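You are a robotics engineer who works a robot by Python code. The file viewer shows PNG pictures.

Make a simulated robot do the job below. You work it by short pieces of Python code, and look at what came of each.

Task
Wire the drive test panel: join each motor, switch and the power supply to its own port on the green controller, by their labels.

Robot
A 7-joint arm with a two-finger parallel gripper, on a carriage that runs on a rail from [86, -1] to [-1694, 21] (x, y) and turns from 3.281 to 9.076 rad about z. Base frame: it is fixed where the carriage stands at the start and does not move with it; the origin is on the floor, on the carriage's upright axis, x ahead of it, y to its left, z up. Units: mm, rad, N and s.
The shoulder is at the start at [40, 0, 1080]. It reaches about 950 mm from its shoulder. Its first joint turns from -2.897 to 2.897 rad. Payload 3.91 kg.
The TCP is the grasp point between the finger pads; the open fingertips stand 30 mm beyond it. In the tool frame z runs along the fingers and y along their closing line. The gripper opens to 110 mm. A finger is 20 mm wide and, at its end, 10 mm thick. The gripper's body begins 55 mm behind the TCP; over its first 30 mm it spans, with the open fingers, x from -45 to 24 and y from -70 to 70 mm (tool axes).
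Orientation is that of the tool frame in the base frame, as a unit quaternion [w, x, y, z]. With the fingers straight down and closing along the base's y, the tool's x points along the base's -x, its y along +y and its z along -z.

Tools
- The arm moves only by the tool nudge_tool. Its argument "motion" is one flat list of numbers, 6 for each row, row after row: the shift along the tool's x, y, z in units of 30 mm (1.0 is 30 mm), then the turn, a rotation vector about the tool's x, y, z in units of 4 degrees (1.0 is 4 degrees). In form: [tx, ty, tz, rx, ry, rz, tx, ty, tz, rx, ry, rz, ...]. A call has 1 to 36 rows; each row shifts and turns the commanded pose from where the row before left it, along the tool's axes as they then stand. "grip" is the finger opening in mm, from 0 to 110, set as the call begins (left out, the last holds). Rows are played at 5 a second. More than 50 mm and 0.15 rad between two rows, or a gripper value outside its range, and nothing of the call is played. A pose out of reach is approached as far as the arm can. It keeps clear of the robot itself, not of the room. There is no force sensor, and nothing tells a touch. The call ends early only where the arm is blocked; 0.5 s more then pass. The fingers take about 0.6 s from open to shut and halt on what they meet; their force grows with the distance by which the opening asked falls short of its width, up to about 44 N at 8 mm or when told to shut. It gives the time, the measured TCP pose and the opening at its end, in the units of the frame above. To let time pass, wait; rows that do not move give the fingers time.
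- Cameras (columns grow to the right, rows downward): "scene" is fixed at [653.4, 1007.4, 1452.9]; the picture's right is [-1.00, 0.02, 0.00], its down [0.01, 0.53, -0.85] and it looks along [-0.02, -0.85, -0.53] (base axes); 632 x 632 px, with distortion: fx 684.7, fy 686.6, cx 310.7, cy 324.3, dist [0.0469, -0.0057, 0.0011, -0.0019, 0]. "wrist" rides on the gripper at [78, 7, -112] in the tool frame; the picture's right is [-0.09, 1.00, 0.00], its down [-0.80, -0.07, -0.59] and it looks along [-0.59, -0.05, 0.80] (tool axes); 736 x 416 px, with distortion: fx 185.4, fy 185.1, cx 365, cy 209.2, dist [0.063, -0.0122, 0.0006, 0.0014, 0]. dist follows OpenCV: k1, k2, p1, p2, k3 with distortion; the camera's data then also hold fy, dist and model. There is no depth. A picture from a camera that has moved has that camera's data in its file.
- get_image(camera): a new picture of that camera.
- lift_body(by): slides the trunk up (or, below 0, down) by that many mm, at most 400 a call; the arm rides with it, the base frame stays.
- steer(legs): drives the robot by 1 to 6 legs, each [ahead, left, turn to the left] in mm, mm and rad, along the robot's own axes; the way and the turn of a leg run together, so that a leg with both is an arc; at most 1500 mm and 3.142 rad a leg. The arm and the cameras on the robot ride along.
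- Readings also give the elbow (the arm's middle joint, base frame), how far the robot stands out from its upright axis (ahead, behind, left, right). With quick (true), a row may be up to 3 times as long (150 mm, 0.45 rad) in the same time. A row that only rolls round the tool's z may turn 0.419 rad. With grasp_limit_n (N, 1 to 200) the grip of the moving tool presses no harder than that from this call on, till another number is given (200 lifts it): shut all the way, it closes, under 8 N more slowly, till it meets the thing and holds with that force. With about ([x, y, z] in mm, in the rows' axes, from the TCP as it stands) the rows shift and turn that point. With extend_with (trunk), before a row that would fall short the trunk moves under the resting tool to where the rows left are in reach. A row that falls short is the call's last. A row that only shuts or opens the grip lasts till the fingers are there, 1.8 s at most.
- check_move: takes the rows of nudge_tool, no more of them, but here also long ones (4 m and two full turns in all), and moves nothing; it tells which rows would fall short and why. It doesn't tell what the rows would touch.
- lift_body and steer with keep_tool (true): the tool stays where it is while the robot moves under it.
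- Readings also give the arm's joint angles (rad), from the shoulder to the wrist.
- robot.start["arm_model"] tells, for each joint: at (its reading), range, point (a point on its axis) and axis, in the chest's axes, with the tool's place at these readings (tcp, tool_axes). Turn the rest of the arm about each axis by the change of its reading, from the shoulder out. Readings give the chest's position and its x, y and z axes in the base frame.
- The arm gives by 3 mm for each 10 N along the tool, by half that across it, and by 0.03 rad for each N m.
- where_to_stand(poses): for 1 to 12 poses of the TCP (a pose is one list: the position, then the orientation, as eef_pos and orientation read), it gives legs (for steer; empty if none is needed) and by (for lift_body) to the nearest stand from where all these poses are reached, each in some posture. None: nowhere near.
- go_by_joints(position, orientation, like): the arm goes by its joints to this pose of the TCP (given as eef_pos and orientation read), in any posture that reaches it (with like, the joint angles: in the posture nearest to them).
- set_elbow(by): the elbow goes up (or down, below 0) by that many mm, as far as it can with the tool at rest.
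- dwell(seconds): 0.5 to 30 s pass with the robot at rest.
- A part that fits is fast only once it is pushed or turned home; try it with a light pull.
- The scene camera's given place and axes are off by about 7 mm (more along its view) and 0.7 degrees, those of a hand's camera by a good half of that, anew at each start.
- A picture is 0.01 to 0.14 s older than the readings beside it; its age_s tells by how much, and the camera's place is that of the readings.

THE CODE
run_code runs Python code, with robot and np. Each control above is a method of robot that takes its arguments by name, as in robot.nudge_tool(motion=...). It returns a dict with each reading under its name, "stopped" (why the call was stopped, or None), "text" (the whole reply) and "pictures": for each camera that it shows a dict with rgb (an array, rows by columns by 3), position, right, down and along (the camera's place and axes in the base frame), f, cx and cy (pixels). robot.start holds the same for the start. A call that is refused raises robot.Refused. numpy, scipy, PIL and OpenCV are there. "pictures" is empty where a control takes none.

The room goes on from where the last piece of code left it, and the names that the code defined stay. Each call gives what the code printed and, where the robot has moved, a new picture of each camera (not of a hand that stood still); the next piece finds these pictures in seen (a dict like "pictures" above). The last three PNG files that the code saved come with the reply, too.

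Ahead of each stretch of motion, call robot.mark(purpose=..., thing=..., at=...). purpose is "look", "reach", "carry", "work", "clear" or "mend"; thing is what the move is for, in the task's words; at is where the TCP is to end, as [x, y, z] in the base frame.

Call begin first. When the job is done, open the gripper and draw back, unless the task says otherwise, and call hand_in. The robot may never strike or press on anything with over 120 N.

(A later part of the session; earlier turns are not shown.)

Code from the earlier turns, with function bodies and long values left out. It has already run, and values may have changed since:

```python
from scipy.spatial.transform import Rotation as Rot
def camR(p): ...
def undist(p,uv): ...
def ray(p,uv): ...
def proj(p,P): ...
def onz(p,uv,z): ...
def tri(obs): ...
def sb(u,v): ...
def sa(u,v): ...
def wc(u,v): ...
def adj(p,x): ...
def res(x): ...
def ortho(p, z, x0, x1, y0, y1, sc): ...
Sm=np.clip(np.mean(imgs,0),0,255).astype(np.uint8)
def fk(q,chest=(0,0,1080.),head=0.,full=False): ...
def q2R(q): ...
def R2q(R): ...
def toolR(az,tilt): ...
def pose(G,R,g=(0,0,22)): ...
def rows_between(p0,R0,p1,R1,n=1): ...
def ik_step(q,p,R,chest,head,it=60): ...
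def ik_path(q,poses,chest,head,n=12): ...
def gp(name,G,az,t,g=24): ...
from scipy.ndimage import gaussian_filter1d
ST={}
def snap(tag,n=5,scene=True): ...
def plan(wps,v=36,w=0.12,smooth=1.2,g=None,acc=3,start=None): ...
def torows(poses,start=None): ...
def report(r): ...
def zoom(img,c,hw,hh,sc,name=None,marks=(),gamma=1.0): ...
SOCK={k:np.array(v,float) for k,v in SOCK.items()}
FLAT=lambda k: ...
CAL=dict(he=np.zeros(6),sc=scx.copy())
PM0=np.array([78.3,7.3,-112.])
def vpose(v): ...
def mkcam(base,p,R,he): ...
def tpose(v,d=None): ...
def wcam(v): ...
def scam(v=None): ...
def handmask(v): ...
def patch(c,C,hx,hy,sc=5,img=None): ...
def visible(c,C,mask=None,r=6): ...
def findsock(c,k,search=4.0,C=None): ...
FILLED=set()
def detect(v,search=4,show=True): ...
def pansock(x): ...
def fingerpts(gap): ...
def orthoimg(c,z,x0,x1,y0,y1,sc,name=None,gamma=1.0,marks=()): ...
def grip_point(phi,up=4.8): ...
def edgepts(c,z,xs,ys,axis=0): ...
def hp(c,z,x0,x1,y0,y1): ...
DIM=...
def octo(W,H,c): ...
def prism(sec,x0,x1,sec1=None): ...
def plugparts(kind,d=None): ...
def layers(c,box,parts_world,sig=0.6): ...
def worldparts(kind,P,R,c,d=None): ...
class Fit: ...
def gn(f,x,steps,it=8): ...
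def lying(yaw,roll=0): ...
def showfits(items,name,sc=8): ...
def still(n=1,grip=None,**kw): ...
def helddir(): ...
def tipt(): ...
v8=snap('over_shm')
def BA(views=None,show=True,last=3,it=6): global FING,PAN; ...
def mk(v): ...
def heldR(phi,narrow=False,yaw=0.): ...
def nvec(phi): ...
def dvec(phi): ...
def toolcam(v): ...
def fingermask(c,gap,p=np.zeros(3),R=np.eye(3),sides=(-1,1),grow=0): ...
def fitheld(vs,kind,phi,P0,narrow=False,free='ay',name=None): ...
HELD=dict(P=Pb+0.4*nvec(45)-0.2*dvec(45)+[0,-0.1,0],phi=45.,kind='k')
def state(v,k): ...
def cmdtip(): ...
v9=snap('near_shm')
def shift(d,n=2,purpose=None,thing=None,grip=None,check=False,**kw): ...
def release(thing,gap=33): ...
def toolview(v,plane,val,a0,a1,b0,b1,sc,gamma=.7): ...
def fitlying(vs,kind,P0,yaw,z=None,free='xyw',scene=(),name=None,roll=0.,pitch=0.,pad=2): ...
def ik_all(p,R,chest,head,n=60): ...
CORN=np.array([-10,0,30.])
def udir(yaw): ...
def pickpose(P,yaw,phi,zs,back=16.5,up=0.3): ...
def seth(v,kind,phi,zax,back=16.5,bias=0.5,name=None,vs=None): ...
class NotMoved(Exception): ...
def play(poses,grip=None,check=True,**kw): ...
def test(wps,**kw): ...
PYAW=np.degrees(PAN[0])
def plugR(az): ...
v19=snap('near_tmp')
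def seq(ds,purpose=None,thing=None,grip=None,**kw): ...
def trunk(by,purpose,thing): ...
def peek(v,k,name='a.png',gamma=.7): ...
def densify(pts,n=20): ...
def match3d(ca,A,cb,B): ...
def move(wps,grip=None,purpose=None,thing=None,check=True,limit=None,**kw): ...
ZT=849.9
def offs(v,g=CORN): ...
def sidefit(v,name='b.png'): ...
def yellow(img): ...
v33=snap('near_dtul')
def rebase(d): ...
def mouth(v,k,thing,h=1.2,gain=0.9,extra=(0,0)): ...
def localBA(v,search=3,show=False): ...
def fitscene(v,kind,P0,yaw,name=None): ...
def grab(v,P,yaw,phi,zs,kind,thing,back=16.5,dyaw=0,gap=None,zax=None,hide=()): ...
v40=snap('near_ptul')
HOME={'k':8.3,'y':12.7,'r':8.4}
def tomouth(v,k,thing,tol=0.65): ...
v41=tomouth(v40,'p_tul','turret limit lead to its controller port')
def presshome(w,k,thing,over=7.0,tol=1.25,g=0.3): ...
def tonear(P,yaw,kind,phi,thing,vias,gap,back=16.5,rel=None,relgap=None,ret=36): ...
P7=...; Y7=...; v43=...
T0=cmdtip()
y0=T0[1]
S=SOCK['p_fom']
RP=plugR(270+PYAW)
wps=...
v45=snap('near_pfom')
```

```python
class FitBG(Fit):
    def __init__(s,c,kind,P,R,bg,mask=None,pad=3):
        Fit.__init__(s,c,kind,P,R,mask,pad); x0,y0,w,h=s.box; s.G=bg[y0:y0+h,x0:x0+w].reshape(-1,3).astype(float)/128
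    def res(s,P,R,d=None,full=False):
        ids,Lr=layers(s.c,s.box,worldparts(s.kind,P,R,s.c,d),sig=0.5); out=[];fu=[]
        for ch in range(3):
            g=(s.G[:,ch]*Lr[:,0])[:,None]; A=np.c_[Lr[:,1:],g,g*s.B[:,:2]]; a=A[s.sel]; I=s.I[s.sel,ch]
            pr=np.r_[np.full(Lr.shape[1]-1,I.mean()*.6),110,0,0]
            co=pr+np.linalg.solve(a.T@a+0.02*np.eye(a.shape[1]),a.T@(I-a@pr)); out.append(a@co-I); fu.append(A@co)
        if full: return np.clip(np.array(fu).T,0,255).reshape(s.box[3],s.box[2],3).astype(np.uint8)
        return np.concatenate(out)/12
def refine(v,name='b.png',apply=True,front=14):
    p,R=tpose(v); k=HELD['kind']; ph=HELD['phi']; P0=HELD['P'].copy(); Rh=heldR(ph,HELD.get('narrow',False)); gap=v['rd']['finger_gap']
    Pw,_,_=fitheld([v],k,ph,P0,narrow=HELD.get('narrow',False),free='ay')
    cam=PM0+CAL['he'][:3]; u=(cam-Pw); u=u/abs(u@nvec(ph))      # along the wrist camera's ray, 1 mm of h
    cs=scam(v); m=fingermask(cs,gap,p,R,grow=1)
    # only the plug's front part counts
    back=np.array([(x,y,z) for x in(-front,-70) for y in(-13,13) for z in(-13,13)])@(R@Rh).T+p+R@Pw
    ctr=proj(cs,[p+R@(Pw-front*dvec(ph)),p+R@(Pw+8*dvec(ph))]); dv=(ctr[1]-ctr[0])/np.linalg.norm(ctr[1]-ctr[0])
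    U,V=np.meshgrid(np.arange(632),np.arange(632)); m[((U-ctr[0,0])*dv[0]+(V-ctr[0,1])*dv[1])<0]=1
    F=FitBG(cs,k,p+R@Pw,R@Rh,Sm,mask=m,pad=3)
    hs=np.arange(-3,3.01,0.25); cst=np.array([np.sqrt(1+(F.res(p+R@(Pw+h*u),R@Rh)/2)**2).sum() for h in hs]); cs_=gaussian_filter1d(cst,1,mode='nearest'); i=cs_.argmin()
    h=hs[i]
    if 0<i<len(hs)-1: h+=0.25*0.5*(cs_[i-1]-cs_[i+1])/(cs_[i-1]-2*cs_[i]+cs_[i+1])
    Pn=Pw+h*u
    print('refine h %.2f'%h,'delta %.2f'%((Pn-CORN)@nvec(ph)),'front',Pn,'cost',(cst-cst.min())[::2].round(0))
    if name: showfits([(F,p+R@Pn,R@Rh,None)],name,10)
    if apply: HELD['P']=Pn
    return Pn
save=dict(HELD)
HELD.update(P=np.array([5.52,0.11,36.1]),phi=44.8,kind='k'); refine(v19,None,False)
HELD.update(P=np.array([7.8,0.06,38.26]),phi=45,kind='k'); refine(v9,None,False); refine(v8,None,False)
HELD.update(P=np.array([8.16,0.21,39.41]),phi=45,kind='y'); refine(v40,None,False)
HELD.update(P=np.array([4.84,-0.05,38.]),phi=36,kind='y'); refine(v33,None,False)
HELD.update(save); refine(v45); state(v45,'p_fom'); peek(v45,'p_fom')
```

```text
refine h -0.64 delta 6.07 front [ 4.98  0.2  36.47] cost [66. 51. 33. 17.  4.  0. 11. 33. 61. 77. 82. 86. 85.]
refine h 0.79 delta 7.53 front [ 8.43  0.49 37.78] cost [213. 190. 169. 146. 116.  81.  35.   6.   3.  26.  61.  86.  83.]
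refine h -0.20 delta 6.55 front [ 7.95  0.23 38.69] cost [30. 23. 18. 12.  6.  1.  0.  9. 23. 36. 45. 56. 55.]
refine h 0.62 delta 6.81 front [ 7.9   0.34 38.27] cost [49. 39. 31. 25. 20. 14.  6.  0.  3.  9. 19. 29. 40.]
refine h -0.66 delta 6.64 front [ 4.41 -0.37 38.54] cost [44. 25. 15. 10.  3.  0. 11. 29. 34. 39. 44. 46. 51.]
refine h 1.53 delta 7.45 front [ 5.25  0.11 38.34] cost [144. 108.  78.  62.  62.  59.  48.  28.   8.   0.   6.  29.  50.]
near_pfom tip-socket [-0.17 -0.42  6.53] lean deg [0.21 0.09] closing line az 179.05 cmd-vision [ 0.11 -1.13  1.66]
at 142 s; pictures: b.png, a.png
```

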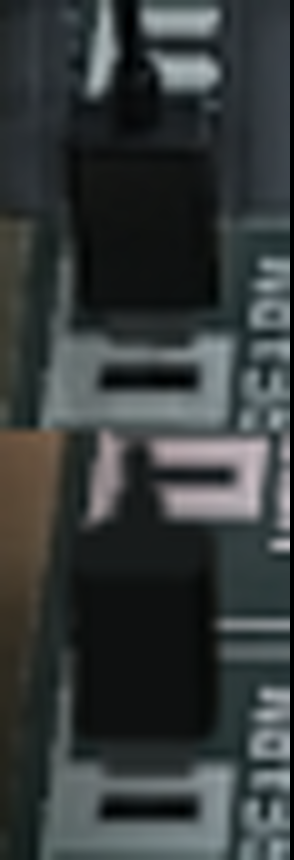

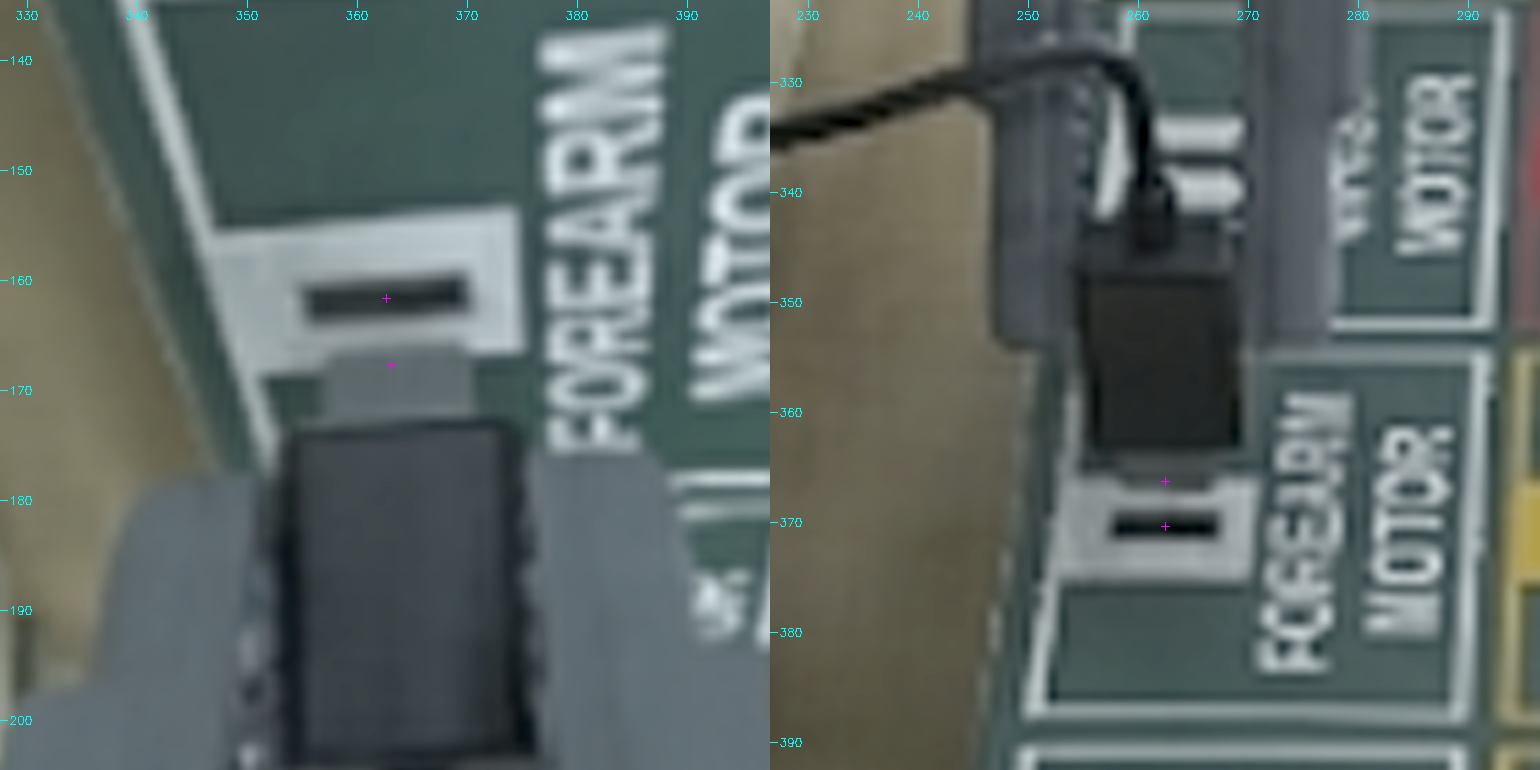

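```python
def presshome(w,k,thing,over=7.0,tol=1.25,g=0.3):
    FILLED.add(k)
    p,R=tpose(w); e=p+R@tipt()-SOCK[k]; base=(w['cmd'][0]+w['cmd'][1]@tipt()-(p+R@tipt()))[2]
    assert np.hypot(*e[:2])<tol, 'not lined up'
    d1=e[2]+6.0; n=max(3,int(d1/2.6))
    seq([(-e[0]*g,-e[1]*g,-1.5)]+[(0,0,-(d1-1.5)/n)]*n,'work','press '+thing+' home')
    u=snap('half_'+k,3); localBA(u); e1=state(u,k)
    if e1[2]>-1.2: peek(u,k); raise NotMoved('the tip does not enter')
    d2=HOME[HELD['kind']]+over-6.0; n=int(d2/2.5)+1
    up=over+1.2
    seq([(0,0,-d2/n)]*n+[(0,0,0)]+[(0,0,up/3)]*3+[(0,0,0)],'work','press '+thing+' home and pull lightly')
    u=snap('pull_'+k); localBA(u); e2=state(u,k); peek(u,k)
    P,q,_=fitheld([u],HELD['kind'],HELD['phi'],HELD['P'],narrow=HELD.get('narrow',False),free='ay')
    print('depth %.2f (home %.1f), shift in grip %.2f, pull %.1f mm'%(-e2[2],HOME[HELD['kind']],q['a'],offs(u,tipt())[2]-base))
    return u
GT=tipt()
v46=presshome(v45,'p_fom','the forearm motor plug',over=7.5)
```

```text
t 143.1 tcp [720.7, 223.5, 947.1] err [0.01 0.95 2.15] rot err [ 0.48 -0.5  -0.36] gap 19.1 q [0.941, 0.82, 0.719, 1.424, 0.147, 0.89, -1.449] elbow [412.1, -42.2, 1244.0] chest [89.6, -0.8, 1005.9] 
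  view half_p_fom 9 corr [-0.31  0.1   0.45] [0.01 0.04 0.03] outliers ['p_elm']
half_p_fom tip-socket [ 0.19  0.39 -2.09] lean deg [0.4  0.39] closing line az 179.00 cmd-vision [-0.2  -1.82 -2.24]
t 144.9 tcp [721.1, 224.3, 941.6] err [ 0.41  1.75 -2.25] rot err [-0.06 -0.47 -0.44] gap 18.6 q [0.939, 0.824, 0.714, 1.431, 0.143, 0.88, -1.449] elbow [413.7, -44.0, 1242.3] chest [91.1, -1.4, 1005.8] 
  view pull_p_fom 8 corr [-0.31 -0.34  0.76] [0.14 0.01 0.04] outliers ['p_elm']
pull_p_fom tip-socket [ 0.23  0.28 -8.12] lean deg [0.49 0.12] closing line az 178.93 cmd-vision [-0.24 -1.73  2.71]
depth 8.12 (home 8.3), shift in grip 0.08, pull 1.0 mm
at 145 s; pictures: scene, wrist, a.png
```

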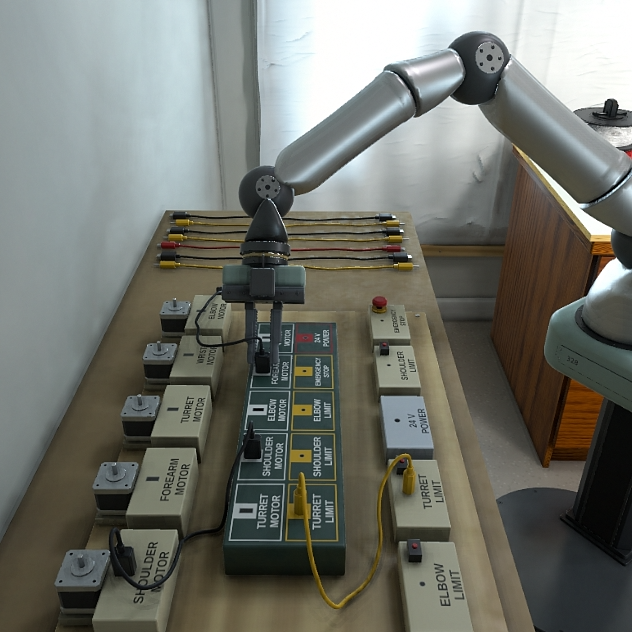

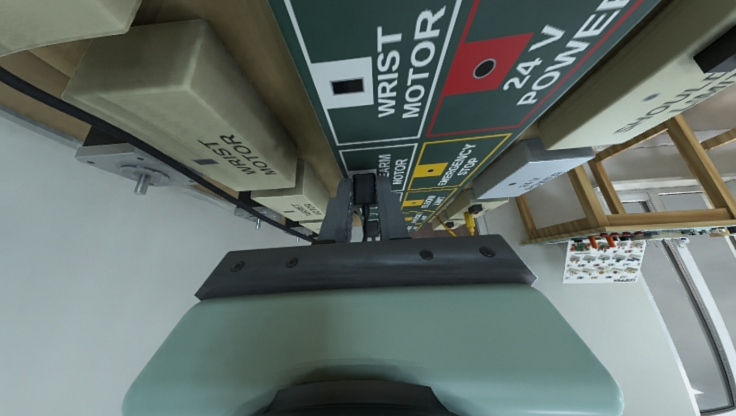

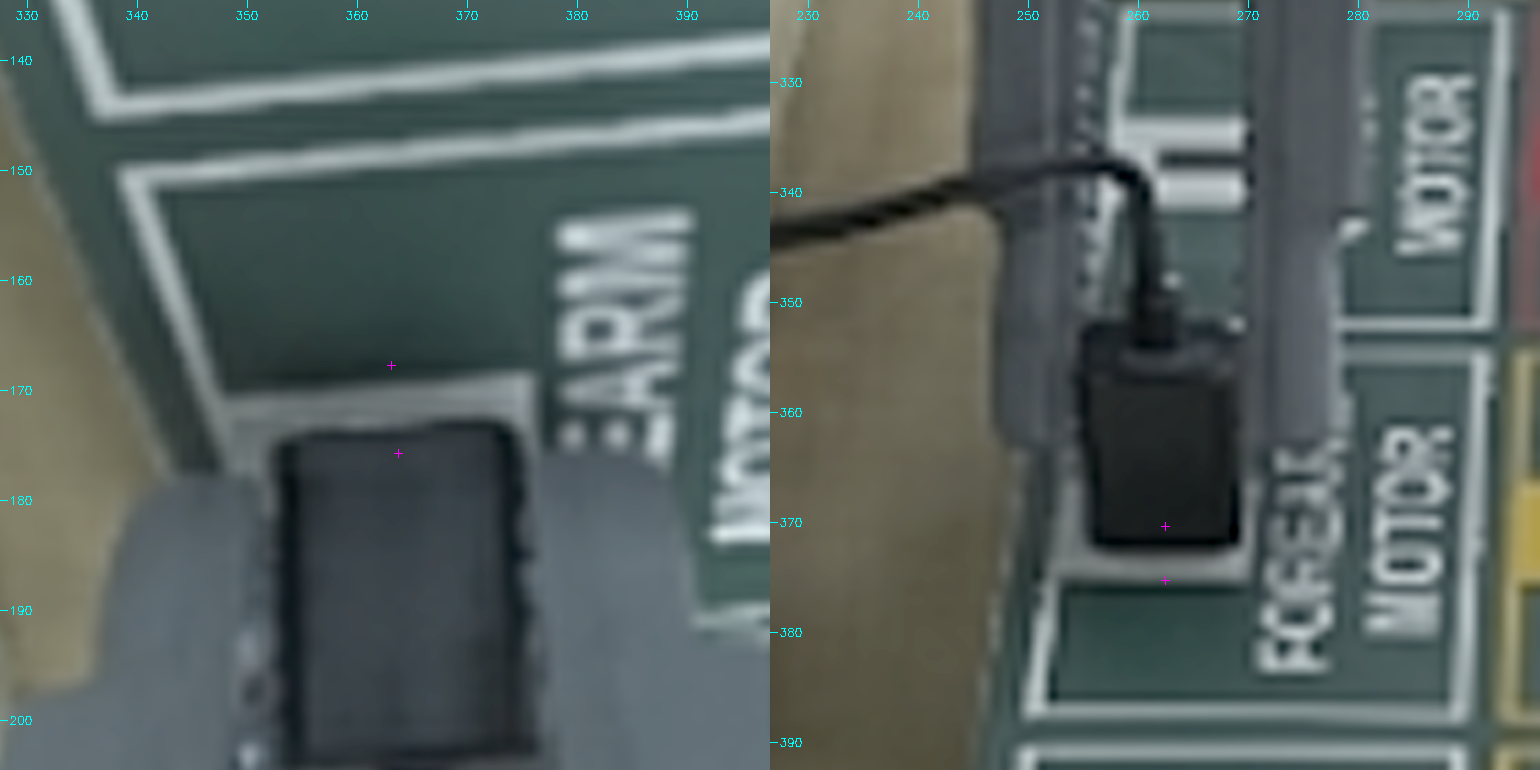

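```python
zoom(v46['s'],(215,305),45,45,12,'a.png',gamma=.6);
```

```text
at 145 s; pictures: a.png
```

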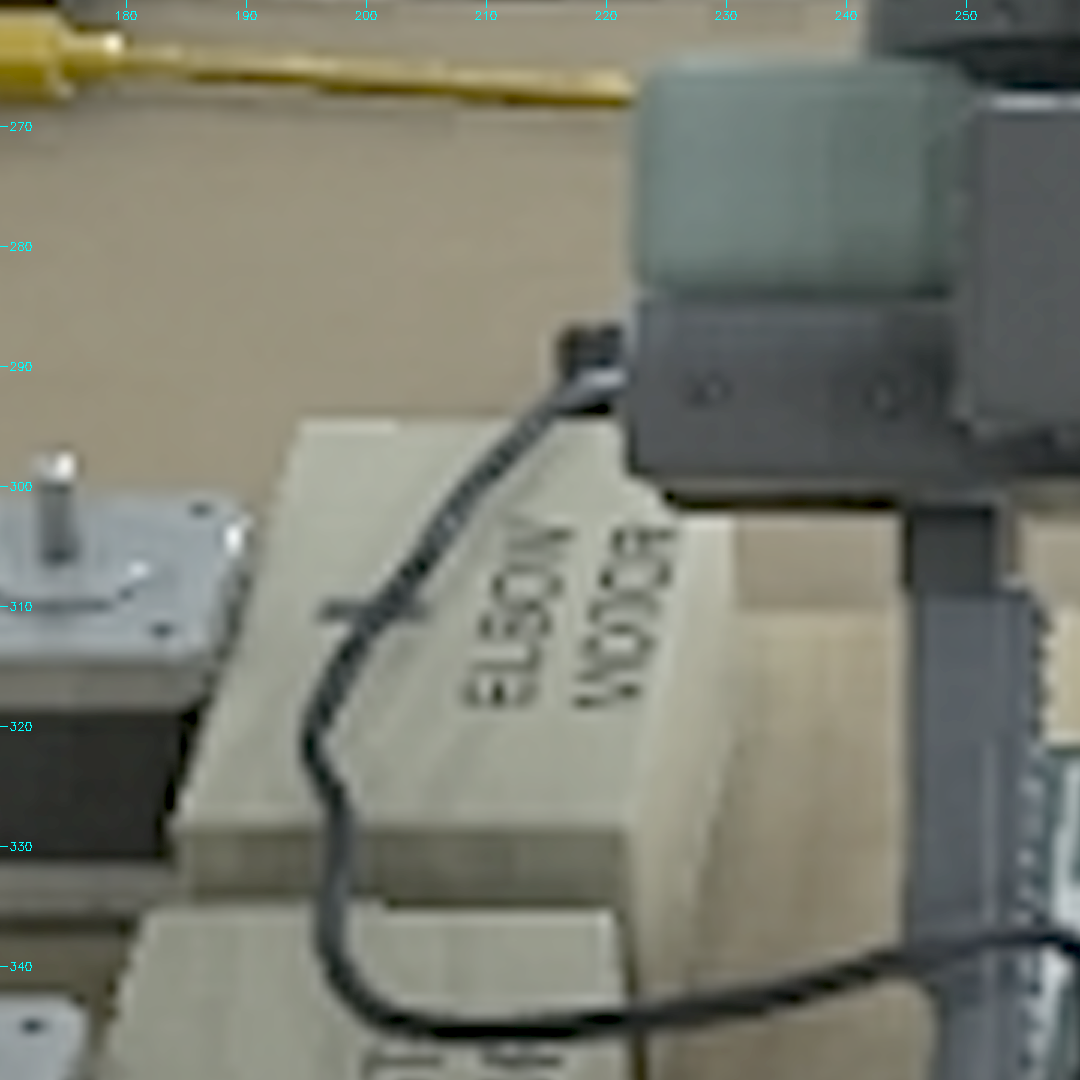

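```python
rebase([0,-1.0,1.0])
G0=ST['p']+ST['R']@CORN; z=ST['R'][:,2]
wps=[(G0-40*z+[0,-4,0],ST['R'],14),((735,130,1010),toolR(235,-22)),((775,20,1000),toolR(165,-10)),((800,-50,940),toolR(100,-20))]
print(test(wps,g=CORN,v=36,w=0.135))
release('forearm motor plug in its port',32)
r=move(wps,g=CORN,v=36,w=0.135,purpose='reach',thing='free plug of the forearm motor lead')
v47=snap('overB7'); localBA(v47)
zoom(v47['w']['rgb'],(365,150),110,90,5,'a.png',gamma=.7); zoom(v47['s'],(215,305),45,45,10,'b.png',gamma=.6);
```

```text
every row is in reach
t 145.5 tcp [720.1, 223.6, 943.2] err [-0.59  0.05  0.35] rot err [-0.13 -0.18 -0.  ] gap 31.7 q [0.937, 0.824, 0.714, 1.424, 0.141, 0.892, -1.449] elbow [413.7, -44.0, 1242.3] chest [90.6, -1.6, 1006.0] 
t 151.7 tcp [794.9, -30.6, 965.4] err [-1.69  0.04  0.63] rot err [-0.01 -0.32 -0.14] gap 31.7 q [0.443, 0.852, -0.339, 1.058, -0.094, 1.187, 1.405] elbow [428.0, 72.3, 1230.4] chest [89.8, -1.2, 1005.5]
at 152 s; pictures: scene, wrist, a.png, b.png
```

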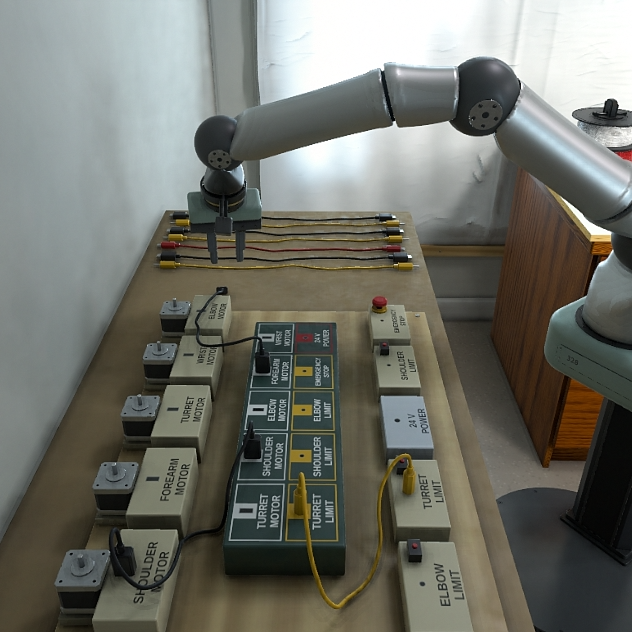

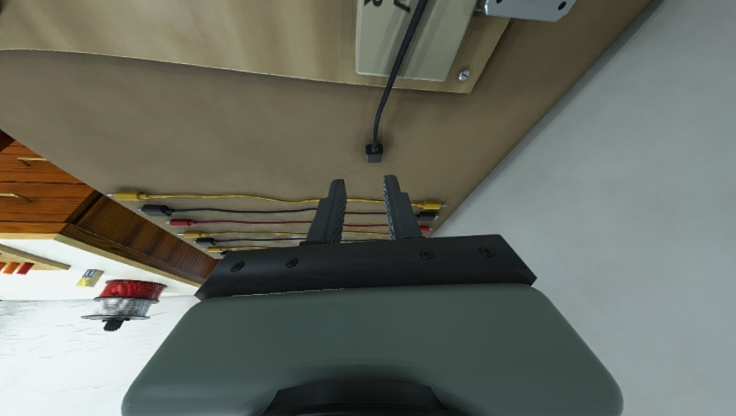

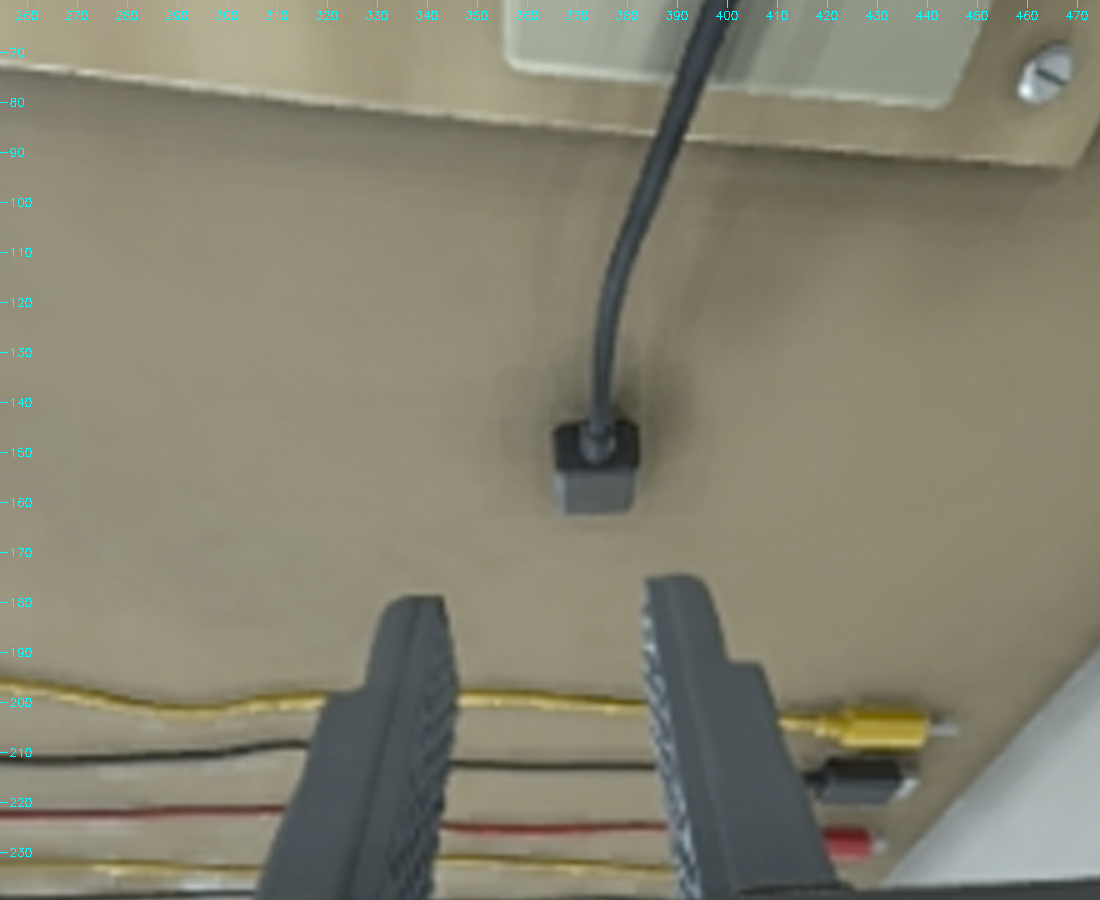

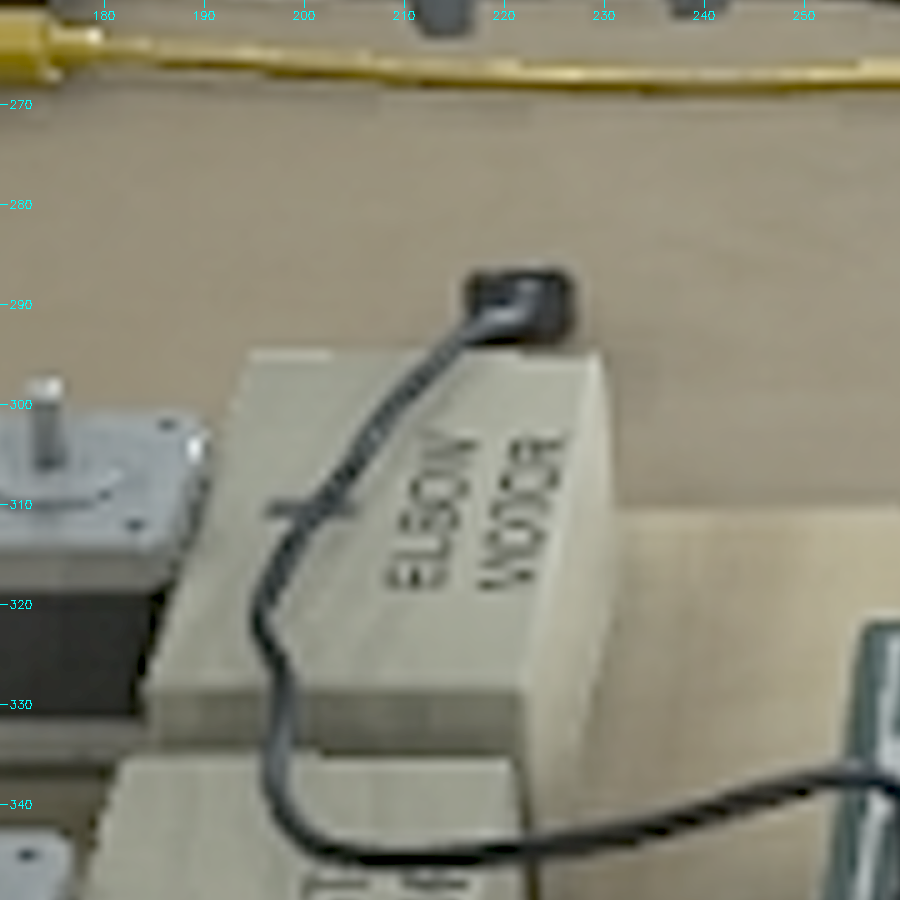

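```python
c=wcam(v47); cs=scam(v47)
rear=tri([(c,(374.0,149.0)),(cs,(221.5,290.5))]); print(rear)
res_=[]
for pitch in (10,20,30):
    d=Rot.from_euler('ZY',[272,pitch],degrees=True).as_matrix()[:,0]; P0=rear[0]+26.7*d; P0[2]=ZT+6.35*np.cos(np.radians(pitch))
    res_.append(fitlying([v47],'k',P0,272,free='xyzwpr',scene=[v47],pitch=pitch,name='a.png' if pitch==20 else None))
```

```text
(array([811.4 , -55.63, 866.37]), [0.1959769950361745, 0.1959769950358977])
front [814.73 -80.46 852.95] yaw 277.5 pitch 25.8 roll 1.6 rms 0.87
front [814.53 -79.42 853.43] yaw 276.9 pitch 27.0 roll 2.0 rms 0.87
front [814.27 -76.79 854.81] yaw 277.6 pitch 30.2 roll 1.0 rms 0.82
at 152 s; pictures: a.png
```

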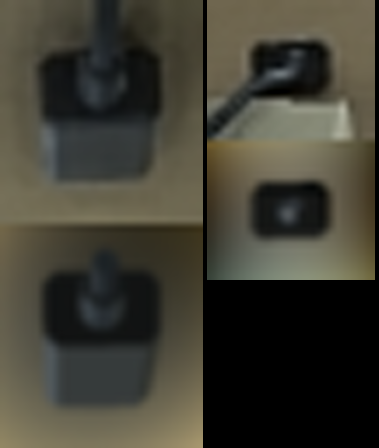

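```python
def plugdir(yaw,pitch): return Rot.from_euler('ZY',[yaw,pitch],degrees=True).as_matrix()[:,0]
def fit6(vs,kind,P0,yaw,pitch,free='xywp',scene=(),name=None,roll=0.):
    P0=np.array(P0,float); x=np.zeros(len(free)); d=DIM[kind]
    def pr(x):
        q=dict(zip(free,x)); P=P0+[q.get('x',0),q.get('y',0),q.get('z',0)]
        return P,Rot.from_euler('ZYX',[yaw+q.get('w',0),pitch+q.get('p',0),roll+q.get('r',0)],degrees=True).as_matrix()
    for rep in range(2):
        Fs=[Fit(wcam(v),kind,*pr(x),mask=fingermask(wcam(v),v['rd']['finger_gap'],*tpose(v),grow=1),pad=3-rep) for v in vs]
        Fs+=[Fit(scam(v),kind,*pr(x),mask=fingermask(scam(v),v['rd']['finger_gap'],*tpose(v),grow=1),pad=2) for v in scene]
        x,rr=gn(lambda x:np.concatenate([F.res(*pr(x)) for F in Fs]),x,np.array([{'x':.35,'y':.35,'z':.4,'w':1.2,'p':1.2,'r':4}[k] for k in free]))
    if name: showfits([(F,*pr(x),None) for F in Fs],name,7)
    q=dict(zip(free,x)); out=pr(x)[0],yaw+q.get('w',0),pitch+q.get('p',0); print('front',out[0],'yaw %.1f pitch %.1f roll %.1f rms %.2f'%(out[1],out[2],roll+q.get('r',0),rr.std())); return out
PB,YB,TB=fit6([v47],'k',(814.1,-75,855.9),277.5,31)
FC=np.array([10,0,30.])
def uppose(P,yaw,pitch,phi=66,dl=5.,lead=5.):
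    R=toolR(yaw-180,pitch+phi-90); d=plugdir(yaw,pitch); f=np.radians(phi); m=np.array([-np.cos(f),0,-np.sin(f)])
    return P-(20*np.sin(f)+lead)*d-dl*(R@m),R
C,R=uppose(PB,YB,TB); print(C)
r=move([(C+[0,0,22],R)],g=FC,v=20,purpose='reach',thing='free plug of the forearm motor lead')
v48=snap('overB7b'); localBA(v48)
fit6([v48],'k',PB,YB,TB,name='b.png'); PB,YB,TB=fit6([v47,v48],'k',PB,YB,TB,free='xyzwp',name='a.png')
```

```text
front [813.93 -76.51 855.9 ] yaw 277.2 pitch 28.9 roll 0.0 rms 0.43
[811.07 -53.91 862.78]
t 153.4 tcp [809.7, -66.7, 913.5] err [-2.94 -0.35 -0.31] rot err [-0.22 -0.    0.09] gap 31.7 q [0.73, 1.005, -0.138, 0.84, 0.199, 1.328, 1.222] elbow [459.8, -16.2, 1179.1] chest [89.8, -1.4, 1005.5] 
front [814.81 -78.29 855.9 ] yaw 277.5 pitch 30.3 roll 0.0 rms 0.49
front [814.88 -80.69 851.25] yaw 277.6 pitch 28.3 roll 0.0 rms 0.48
at 153 s; pictures: scene, wrist, b.png, a.png
```

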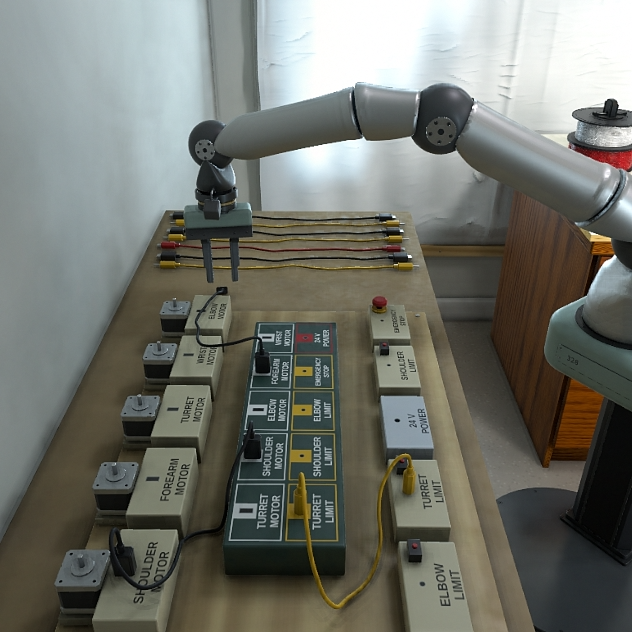

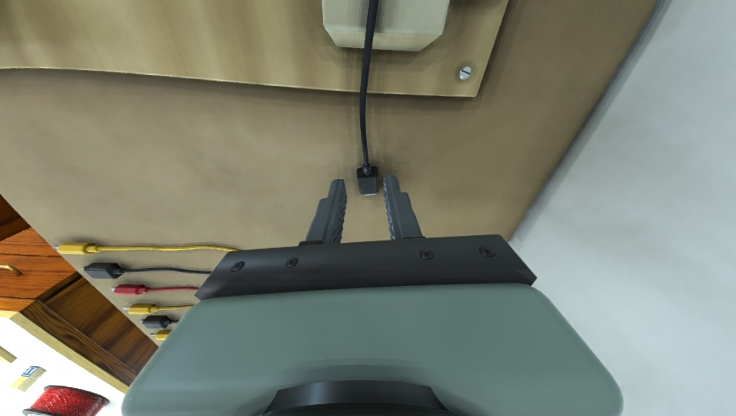

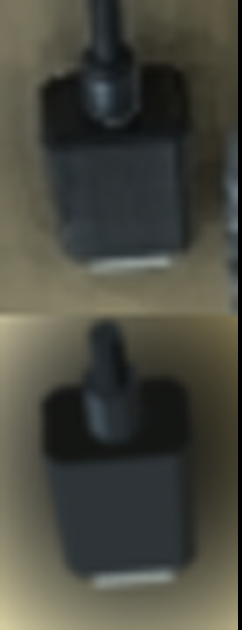

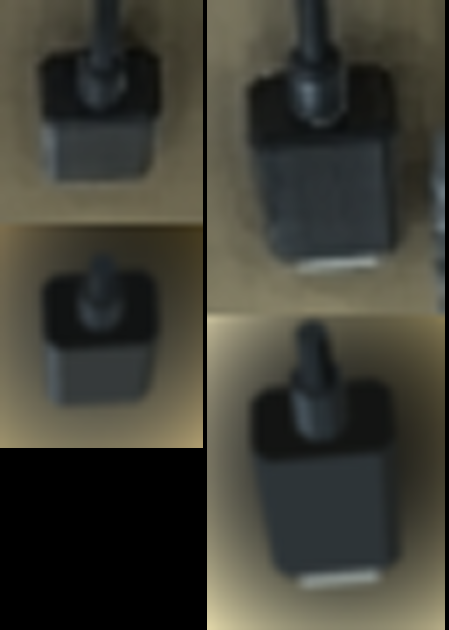

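```python
PB,YB,TB=np.array([814.8,-78.1,855.9]),277.5,29.6
C,R=uppose(PB,YB,TB); o=offs(v48,FC); print(C,o)
r=move([(C+0.6*o,R)],g=FC,v=11,purpose='reach',thing='free plug of the forearm motor lead')
r=still(1,0)
v49=snap('gotB7'); localBA(v49)
p,R=tpose(v49); d=R.T@plugdir(YB,TB); ph=np.degrees(np.arctan2(d[0],d[2])); Pn=R.T@(PB-p); Pn[1]=0; print(ph,Pn)
print(fitheld([v49],'k',ph,Pn,free='hyp',name='a.png'))
zoom(v49['w']['rgb'],(365,185),40,45,10,'b.png',gamma=.6);
```

```text
[811.84 -55.59 863.05] [ 2.8  -0.25  0.19]
t 154.6 tcp [815.1, -70.0, 891.7] err [-0.1  -1.49 -0.34] rot err [ 0.01 -0.11 -0.2 ] gap 31.7 q [0.745, 1.045, -0.127, 0.822, 0.213, 1.309, 1.208] elbow [467.6, -20.3, 1164.6] chest [89.8, -1.3, 1005.5] 
t 155.2 tcp [815.1, -69.8, 891.8] err [-0.1  -1.29 -0.24] rot err [ 0.01 -0.11 -0.2 ] gap 18.8 q [0.745, 1.045, -0.127, 0.824, 0.213, 1.309, 1.208] elbow [467.6, -20.3, 1164.6] chest [89.8, -1.3, 1005.5] 
-66.027258121609 [-12.64   0.    34.48]
(array([-12.08,  -0.01,  35.74]), {'h': np.float64(1.38), 'y': np.float64(-0.01), 'p': np.float64(-0.27)}, np.float64(0.46))
at 155 s; pictures: scene, wrist, a.png, b.png
```

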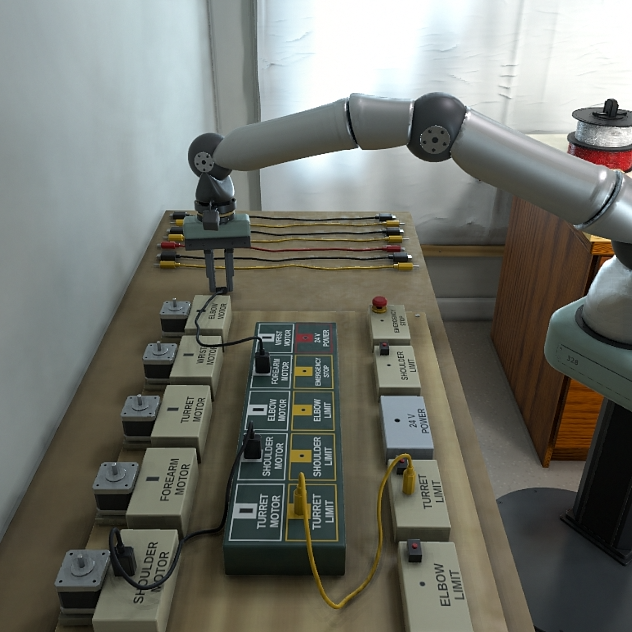

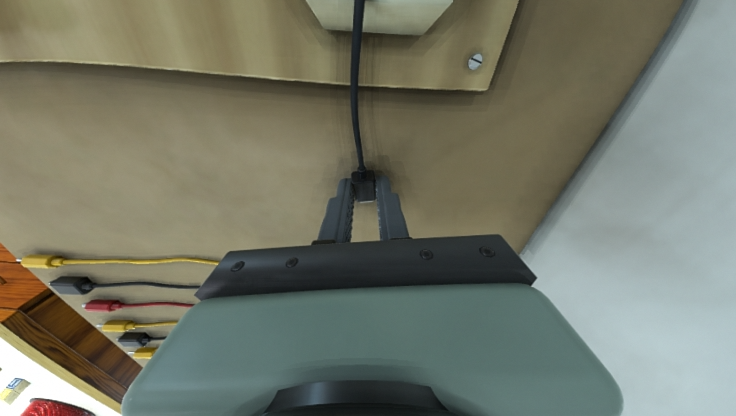

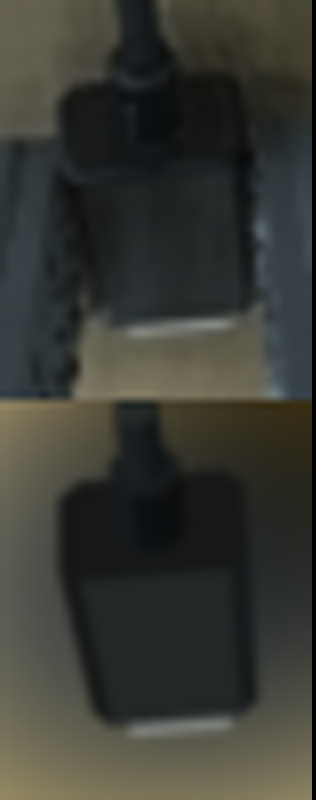

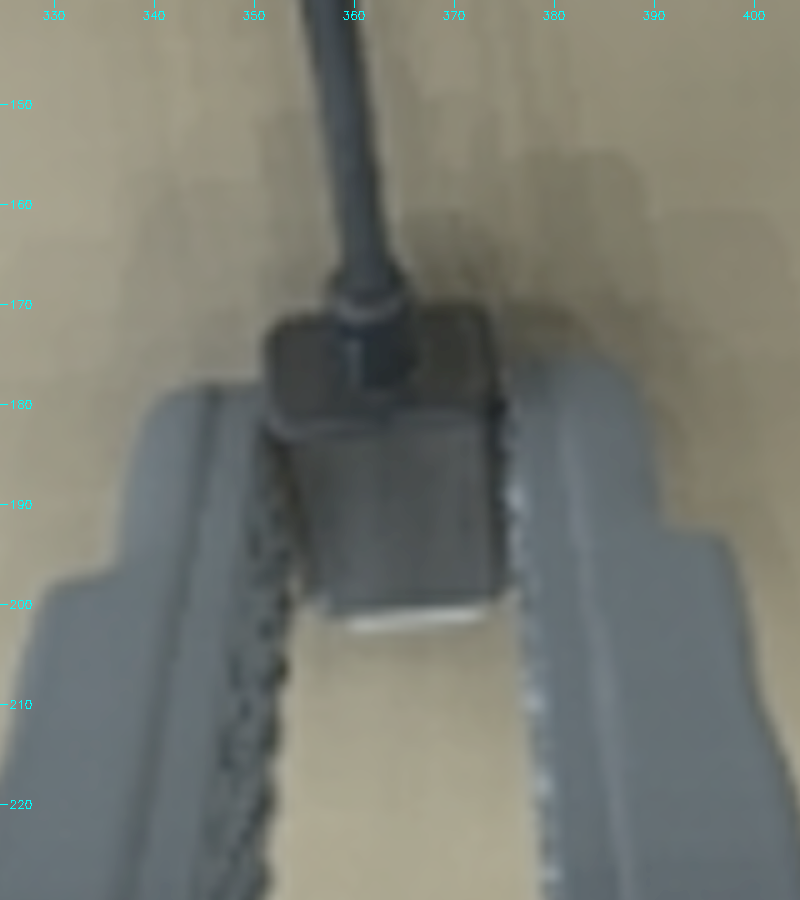

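```python
HELD.update(P=np.array([-12.1,0,35.7]),phi=-66.2,kind='k',narrow=False)
GT=tipt(); T0=cmdtip(); S=SOCK['d_fom']; RP=toolR(90+PYAW,66.2)
wps=[(T0+[-2,4,60],ST['R'],22),((790,50,1000),toolR(94,25)),((775,270,1030),toolR(90,55)),((785,440,990),RP),(S+[-32,20,26],RP,22),(S+[-8,6,13],RP,12),(S+[0,0,8],RP,6)]
print(len(plan(wps,v=36)),test(wps,v=36))
r=move(wps,v=36,smooth=0.9,purpose='carry',thing='forearm motor lead to the forearm motor')
v50=snap('near_dfom'); localBA(v50,4,True); state(v50,'d_fom'); peek(v50,'d_fom'); print(fitheld([v50],'k',HELD['phi'],HELD['P'],free='hyp'))
```

```text
29 every row is in reach
t 161.3 tcp [829.7, 418.0, 947.2] err [-1.61 -1.14 -1.45] rot err [-0.04 -0.32  0.04] gap 18.7 q [0.415, 1.307, 0.291, 0.494, 0.92, 1.147, 1.511] elbow [487.7, 117.4, 1070.2] chest [89.8, -1.3, 1005.5] 
near_dfom d_24v [ 13.2  373.54] off [ 0.83 -0.62] con 95 rms 3.4 res 0.83 [3.48 3.45]
near_dfom d_ell [162.59 150.06] off [ 0.87 -1.36] con 92 rms 3.2 res 0.40 [2.56 2.51]
near_dfom p_shl [187.1  252.82] off [ 0.37 -0.79] con 98 rms 2.2 res 0.83 [2.43 2.3 ]
near_dfom p_tum [270.81 176.23] off [-0.01 -1.1 ] con 144 rms 5.1 res 0.63 [6.82 3.04]
  view near_dfom 4 corr [0.21 0.5  0.32] [ 0.02  0.04 -0.02] outliers []
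near_dfom tip-socket [-0.97  0.6   6.76] lean deg [0.31 0.04] closing line az -0.67 cmd-vision [ 0.98 -0.57  1.27]
(array([-12.05,   0.11,  35.81]), {'h': np.float64(0.12), 'y': np.float64(0.11), 'p': np.float64(0.56)}, np.float64(0.97))
at 161 s; pictures: scene, wrist, a.png
```

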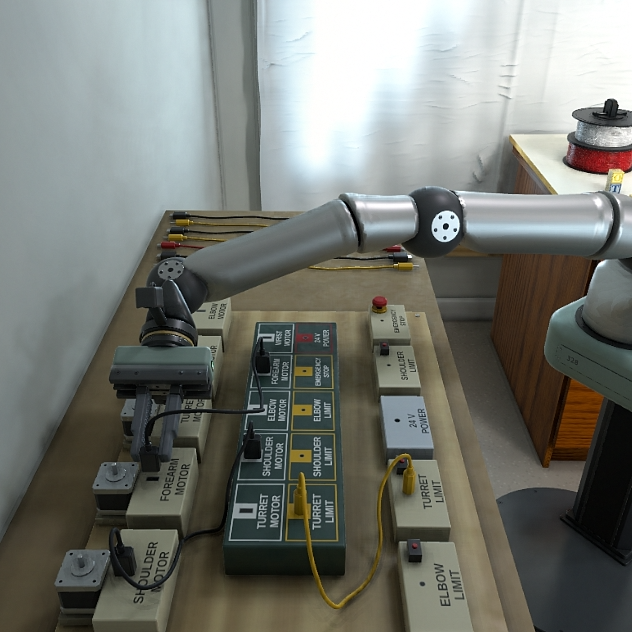

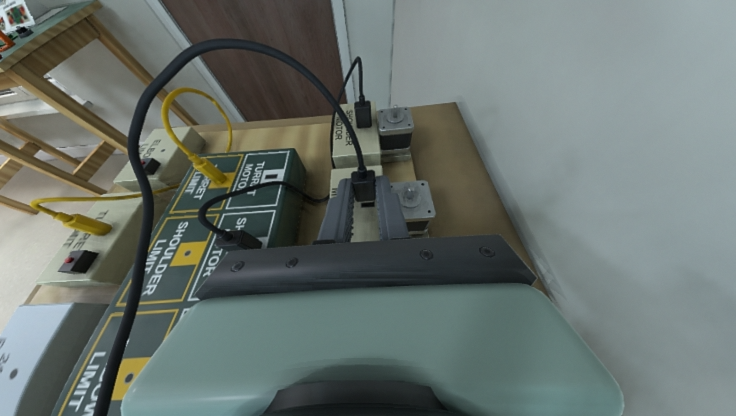

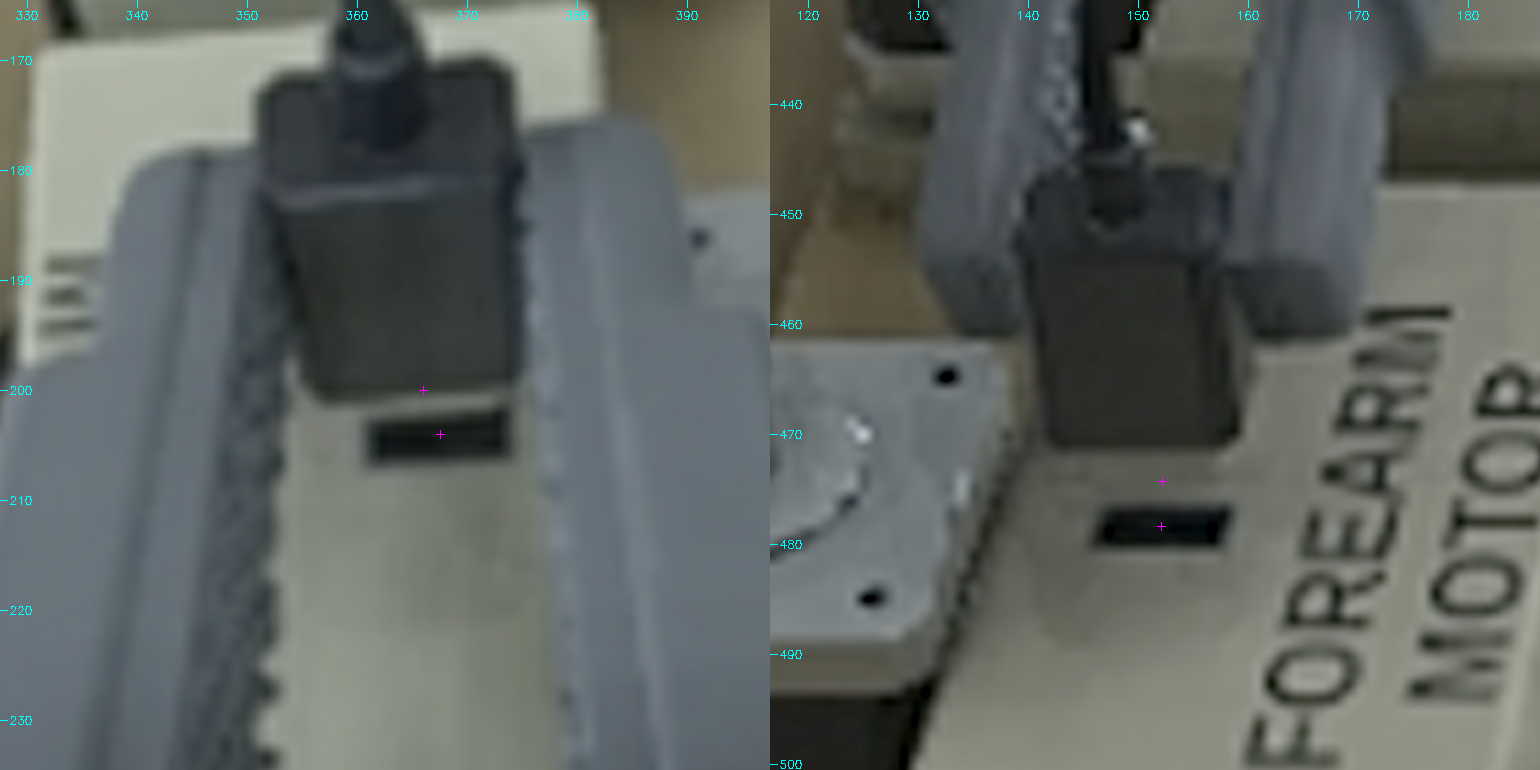

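```python
def refine(v,name='b.png',apply=True,front=14):
    p,R=tpose(v); k=HELD['kind']; ph=HELD['phi']; P0=HELD['P'].copy(); Rh=heldR(ph,HELD.get('narrow',False)); gap=v['rd']['finger_gap']
    Pw,_,_=fitheld([v],k,ph,P0,narrow=HELD.get('narrow',False),free='ay' if ph>0 else 'hy')
    cam=PM0+CAL['he'][:3]; u=(cam-Pw); u=u/abs(u@nvec(ph))      # along the wrist camera's ray, 1 mm of h
    cs=scam(v); m=fingermask(cs,gap,p,R,grow=1)
    ctr=proj(cs,[p+R@(Pw-front*dvec(ph)),p+R@(Pw+8*dvec(ph))]); dv=(ctr[1]-ctr[0])/np.linalg.norm(ctr[1]-ctr[0])
    U,V=np.meshgrid(np.arange(632),np.arange(632)); m[((U-ctr[0,0])*dv[0]+(V-ctr[0,1])*dv[1])<0]=1
    F=FitBG(cs,k,p+R@Pw,R@Rh,Sm,mask=m,pad=3)
    hs=np.arange(-3,3.01,0.25); cst=np.array([np.sqrt(1+(F.res(p+R@(Pw+h*u),R@Rh)/2)**2).sum() for h in hs]); cs_=gaussian_filter1d(cst,1,mode='nearest'); i=cs_.argmin()
    h=hs[i]
    if 0<i<len(hs)-1: h+=0.25*0.5*(cs_[i-1]-cs_[i+1])/(cs_[i-1]-2*cs_[i]+cs_[i+1])
    Pn=Pw+h*u
    print('refine h %.2f'%h,'delta %.2f'%((Pn-CORN)@nvec(ph)),'front',Pn,'cost',(cst-cst.min())[::2].round(0))
    if name: showfits([(F,p+R@Pn,R@Rh,None)],name,10)
    if apply: HELD['P']=Pn
    return Pn
refine(v50); state(v50,'d_fom'); GT=tipt()
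```

```text
refine h 0.47 delta 3.86 front [-11.68   0.15  34.96] cost [181. 174. 175. 157. 111.  57.  17.   0.  23.  42.  47.  53.  81.]
near_dfom tip-socket [-0.83  0.09  7.44] lean deg [0.31 0.04] closing line az -0.67 cmd-vision [ 0.98 -0.57  1.27]
at 161 s; pictures: b.png
```

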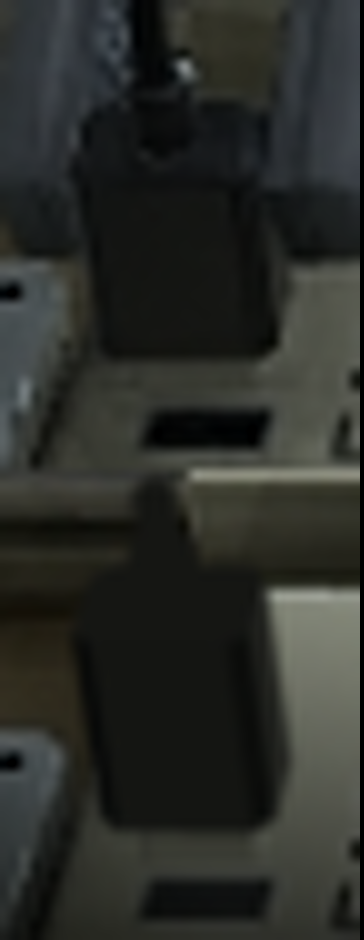

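```python
v51=mouth(v50,'d_fom','forearm motor lead to the forearm motor',gain=0.7)
e=state(v51,'d_fom')
if abs(e[0])<0.75 and abs(e[1])<1.1: v52=presshome(v51,'d_fom','the forearm motor plug',over=6.0)
```

```text
near_dfom tip-socket [-0.83  0.09  7.44] lean deg [0.31 0.04] closing line az -0.67 cmd-vision [ 0.98 -0.57  1.27]
t 162.2 tcp [831.7, 417.3, 943.1] err [-0.18 -1.77  0.69] rot err [-0.04 -0.41  0.18] gap 18.7 q [0.419, 1.312, 0.293, 0.496, 0.922, 1.147, 1.503] elbow [489.3, 111.9, 1068.9] chest [89.7, -1.4, 1005.5] 
  view mouth_d_fom 3 corr [ 0.22  0.33 -0.1 ] [-0.01  0.01  0.02] outliers []
mouth_d_fom tip-socket [ 0.1  -1.83  2.91] lean deg [0.38 0.05] closing line az -0.64 cmd-vision [ 0.65  1.31 -0.44]
mouth_d_fom tip-socket [ 0.1  -1.83  2.91] lean deg [0.38 0.05] closing line az -0.64 cmd-vision [ 0.65  1.31 -0.44]
at 162 s; pictures: scene, wrist, a.png
```

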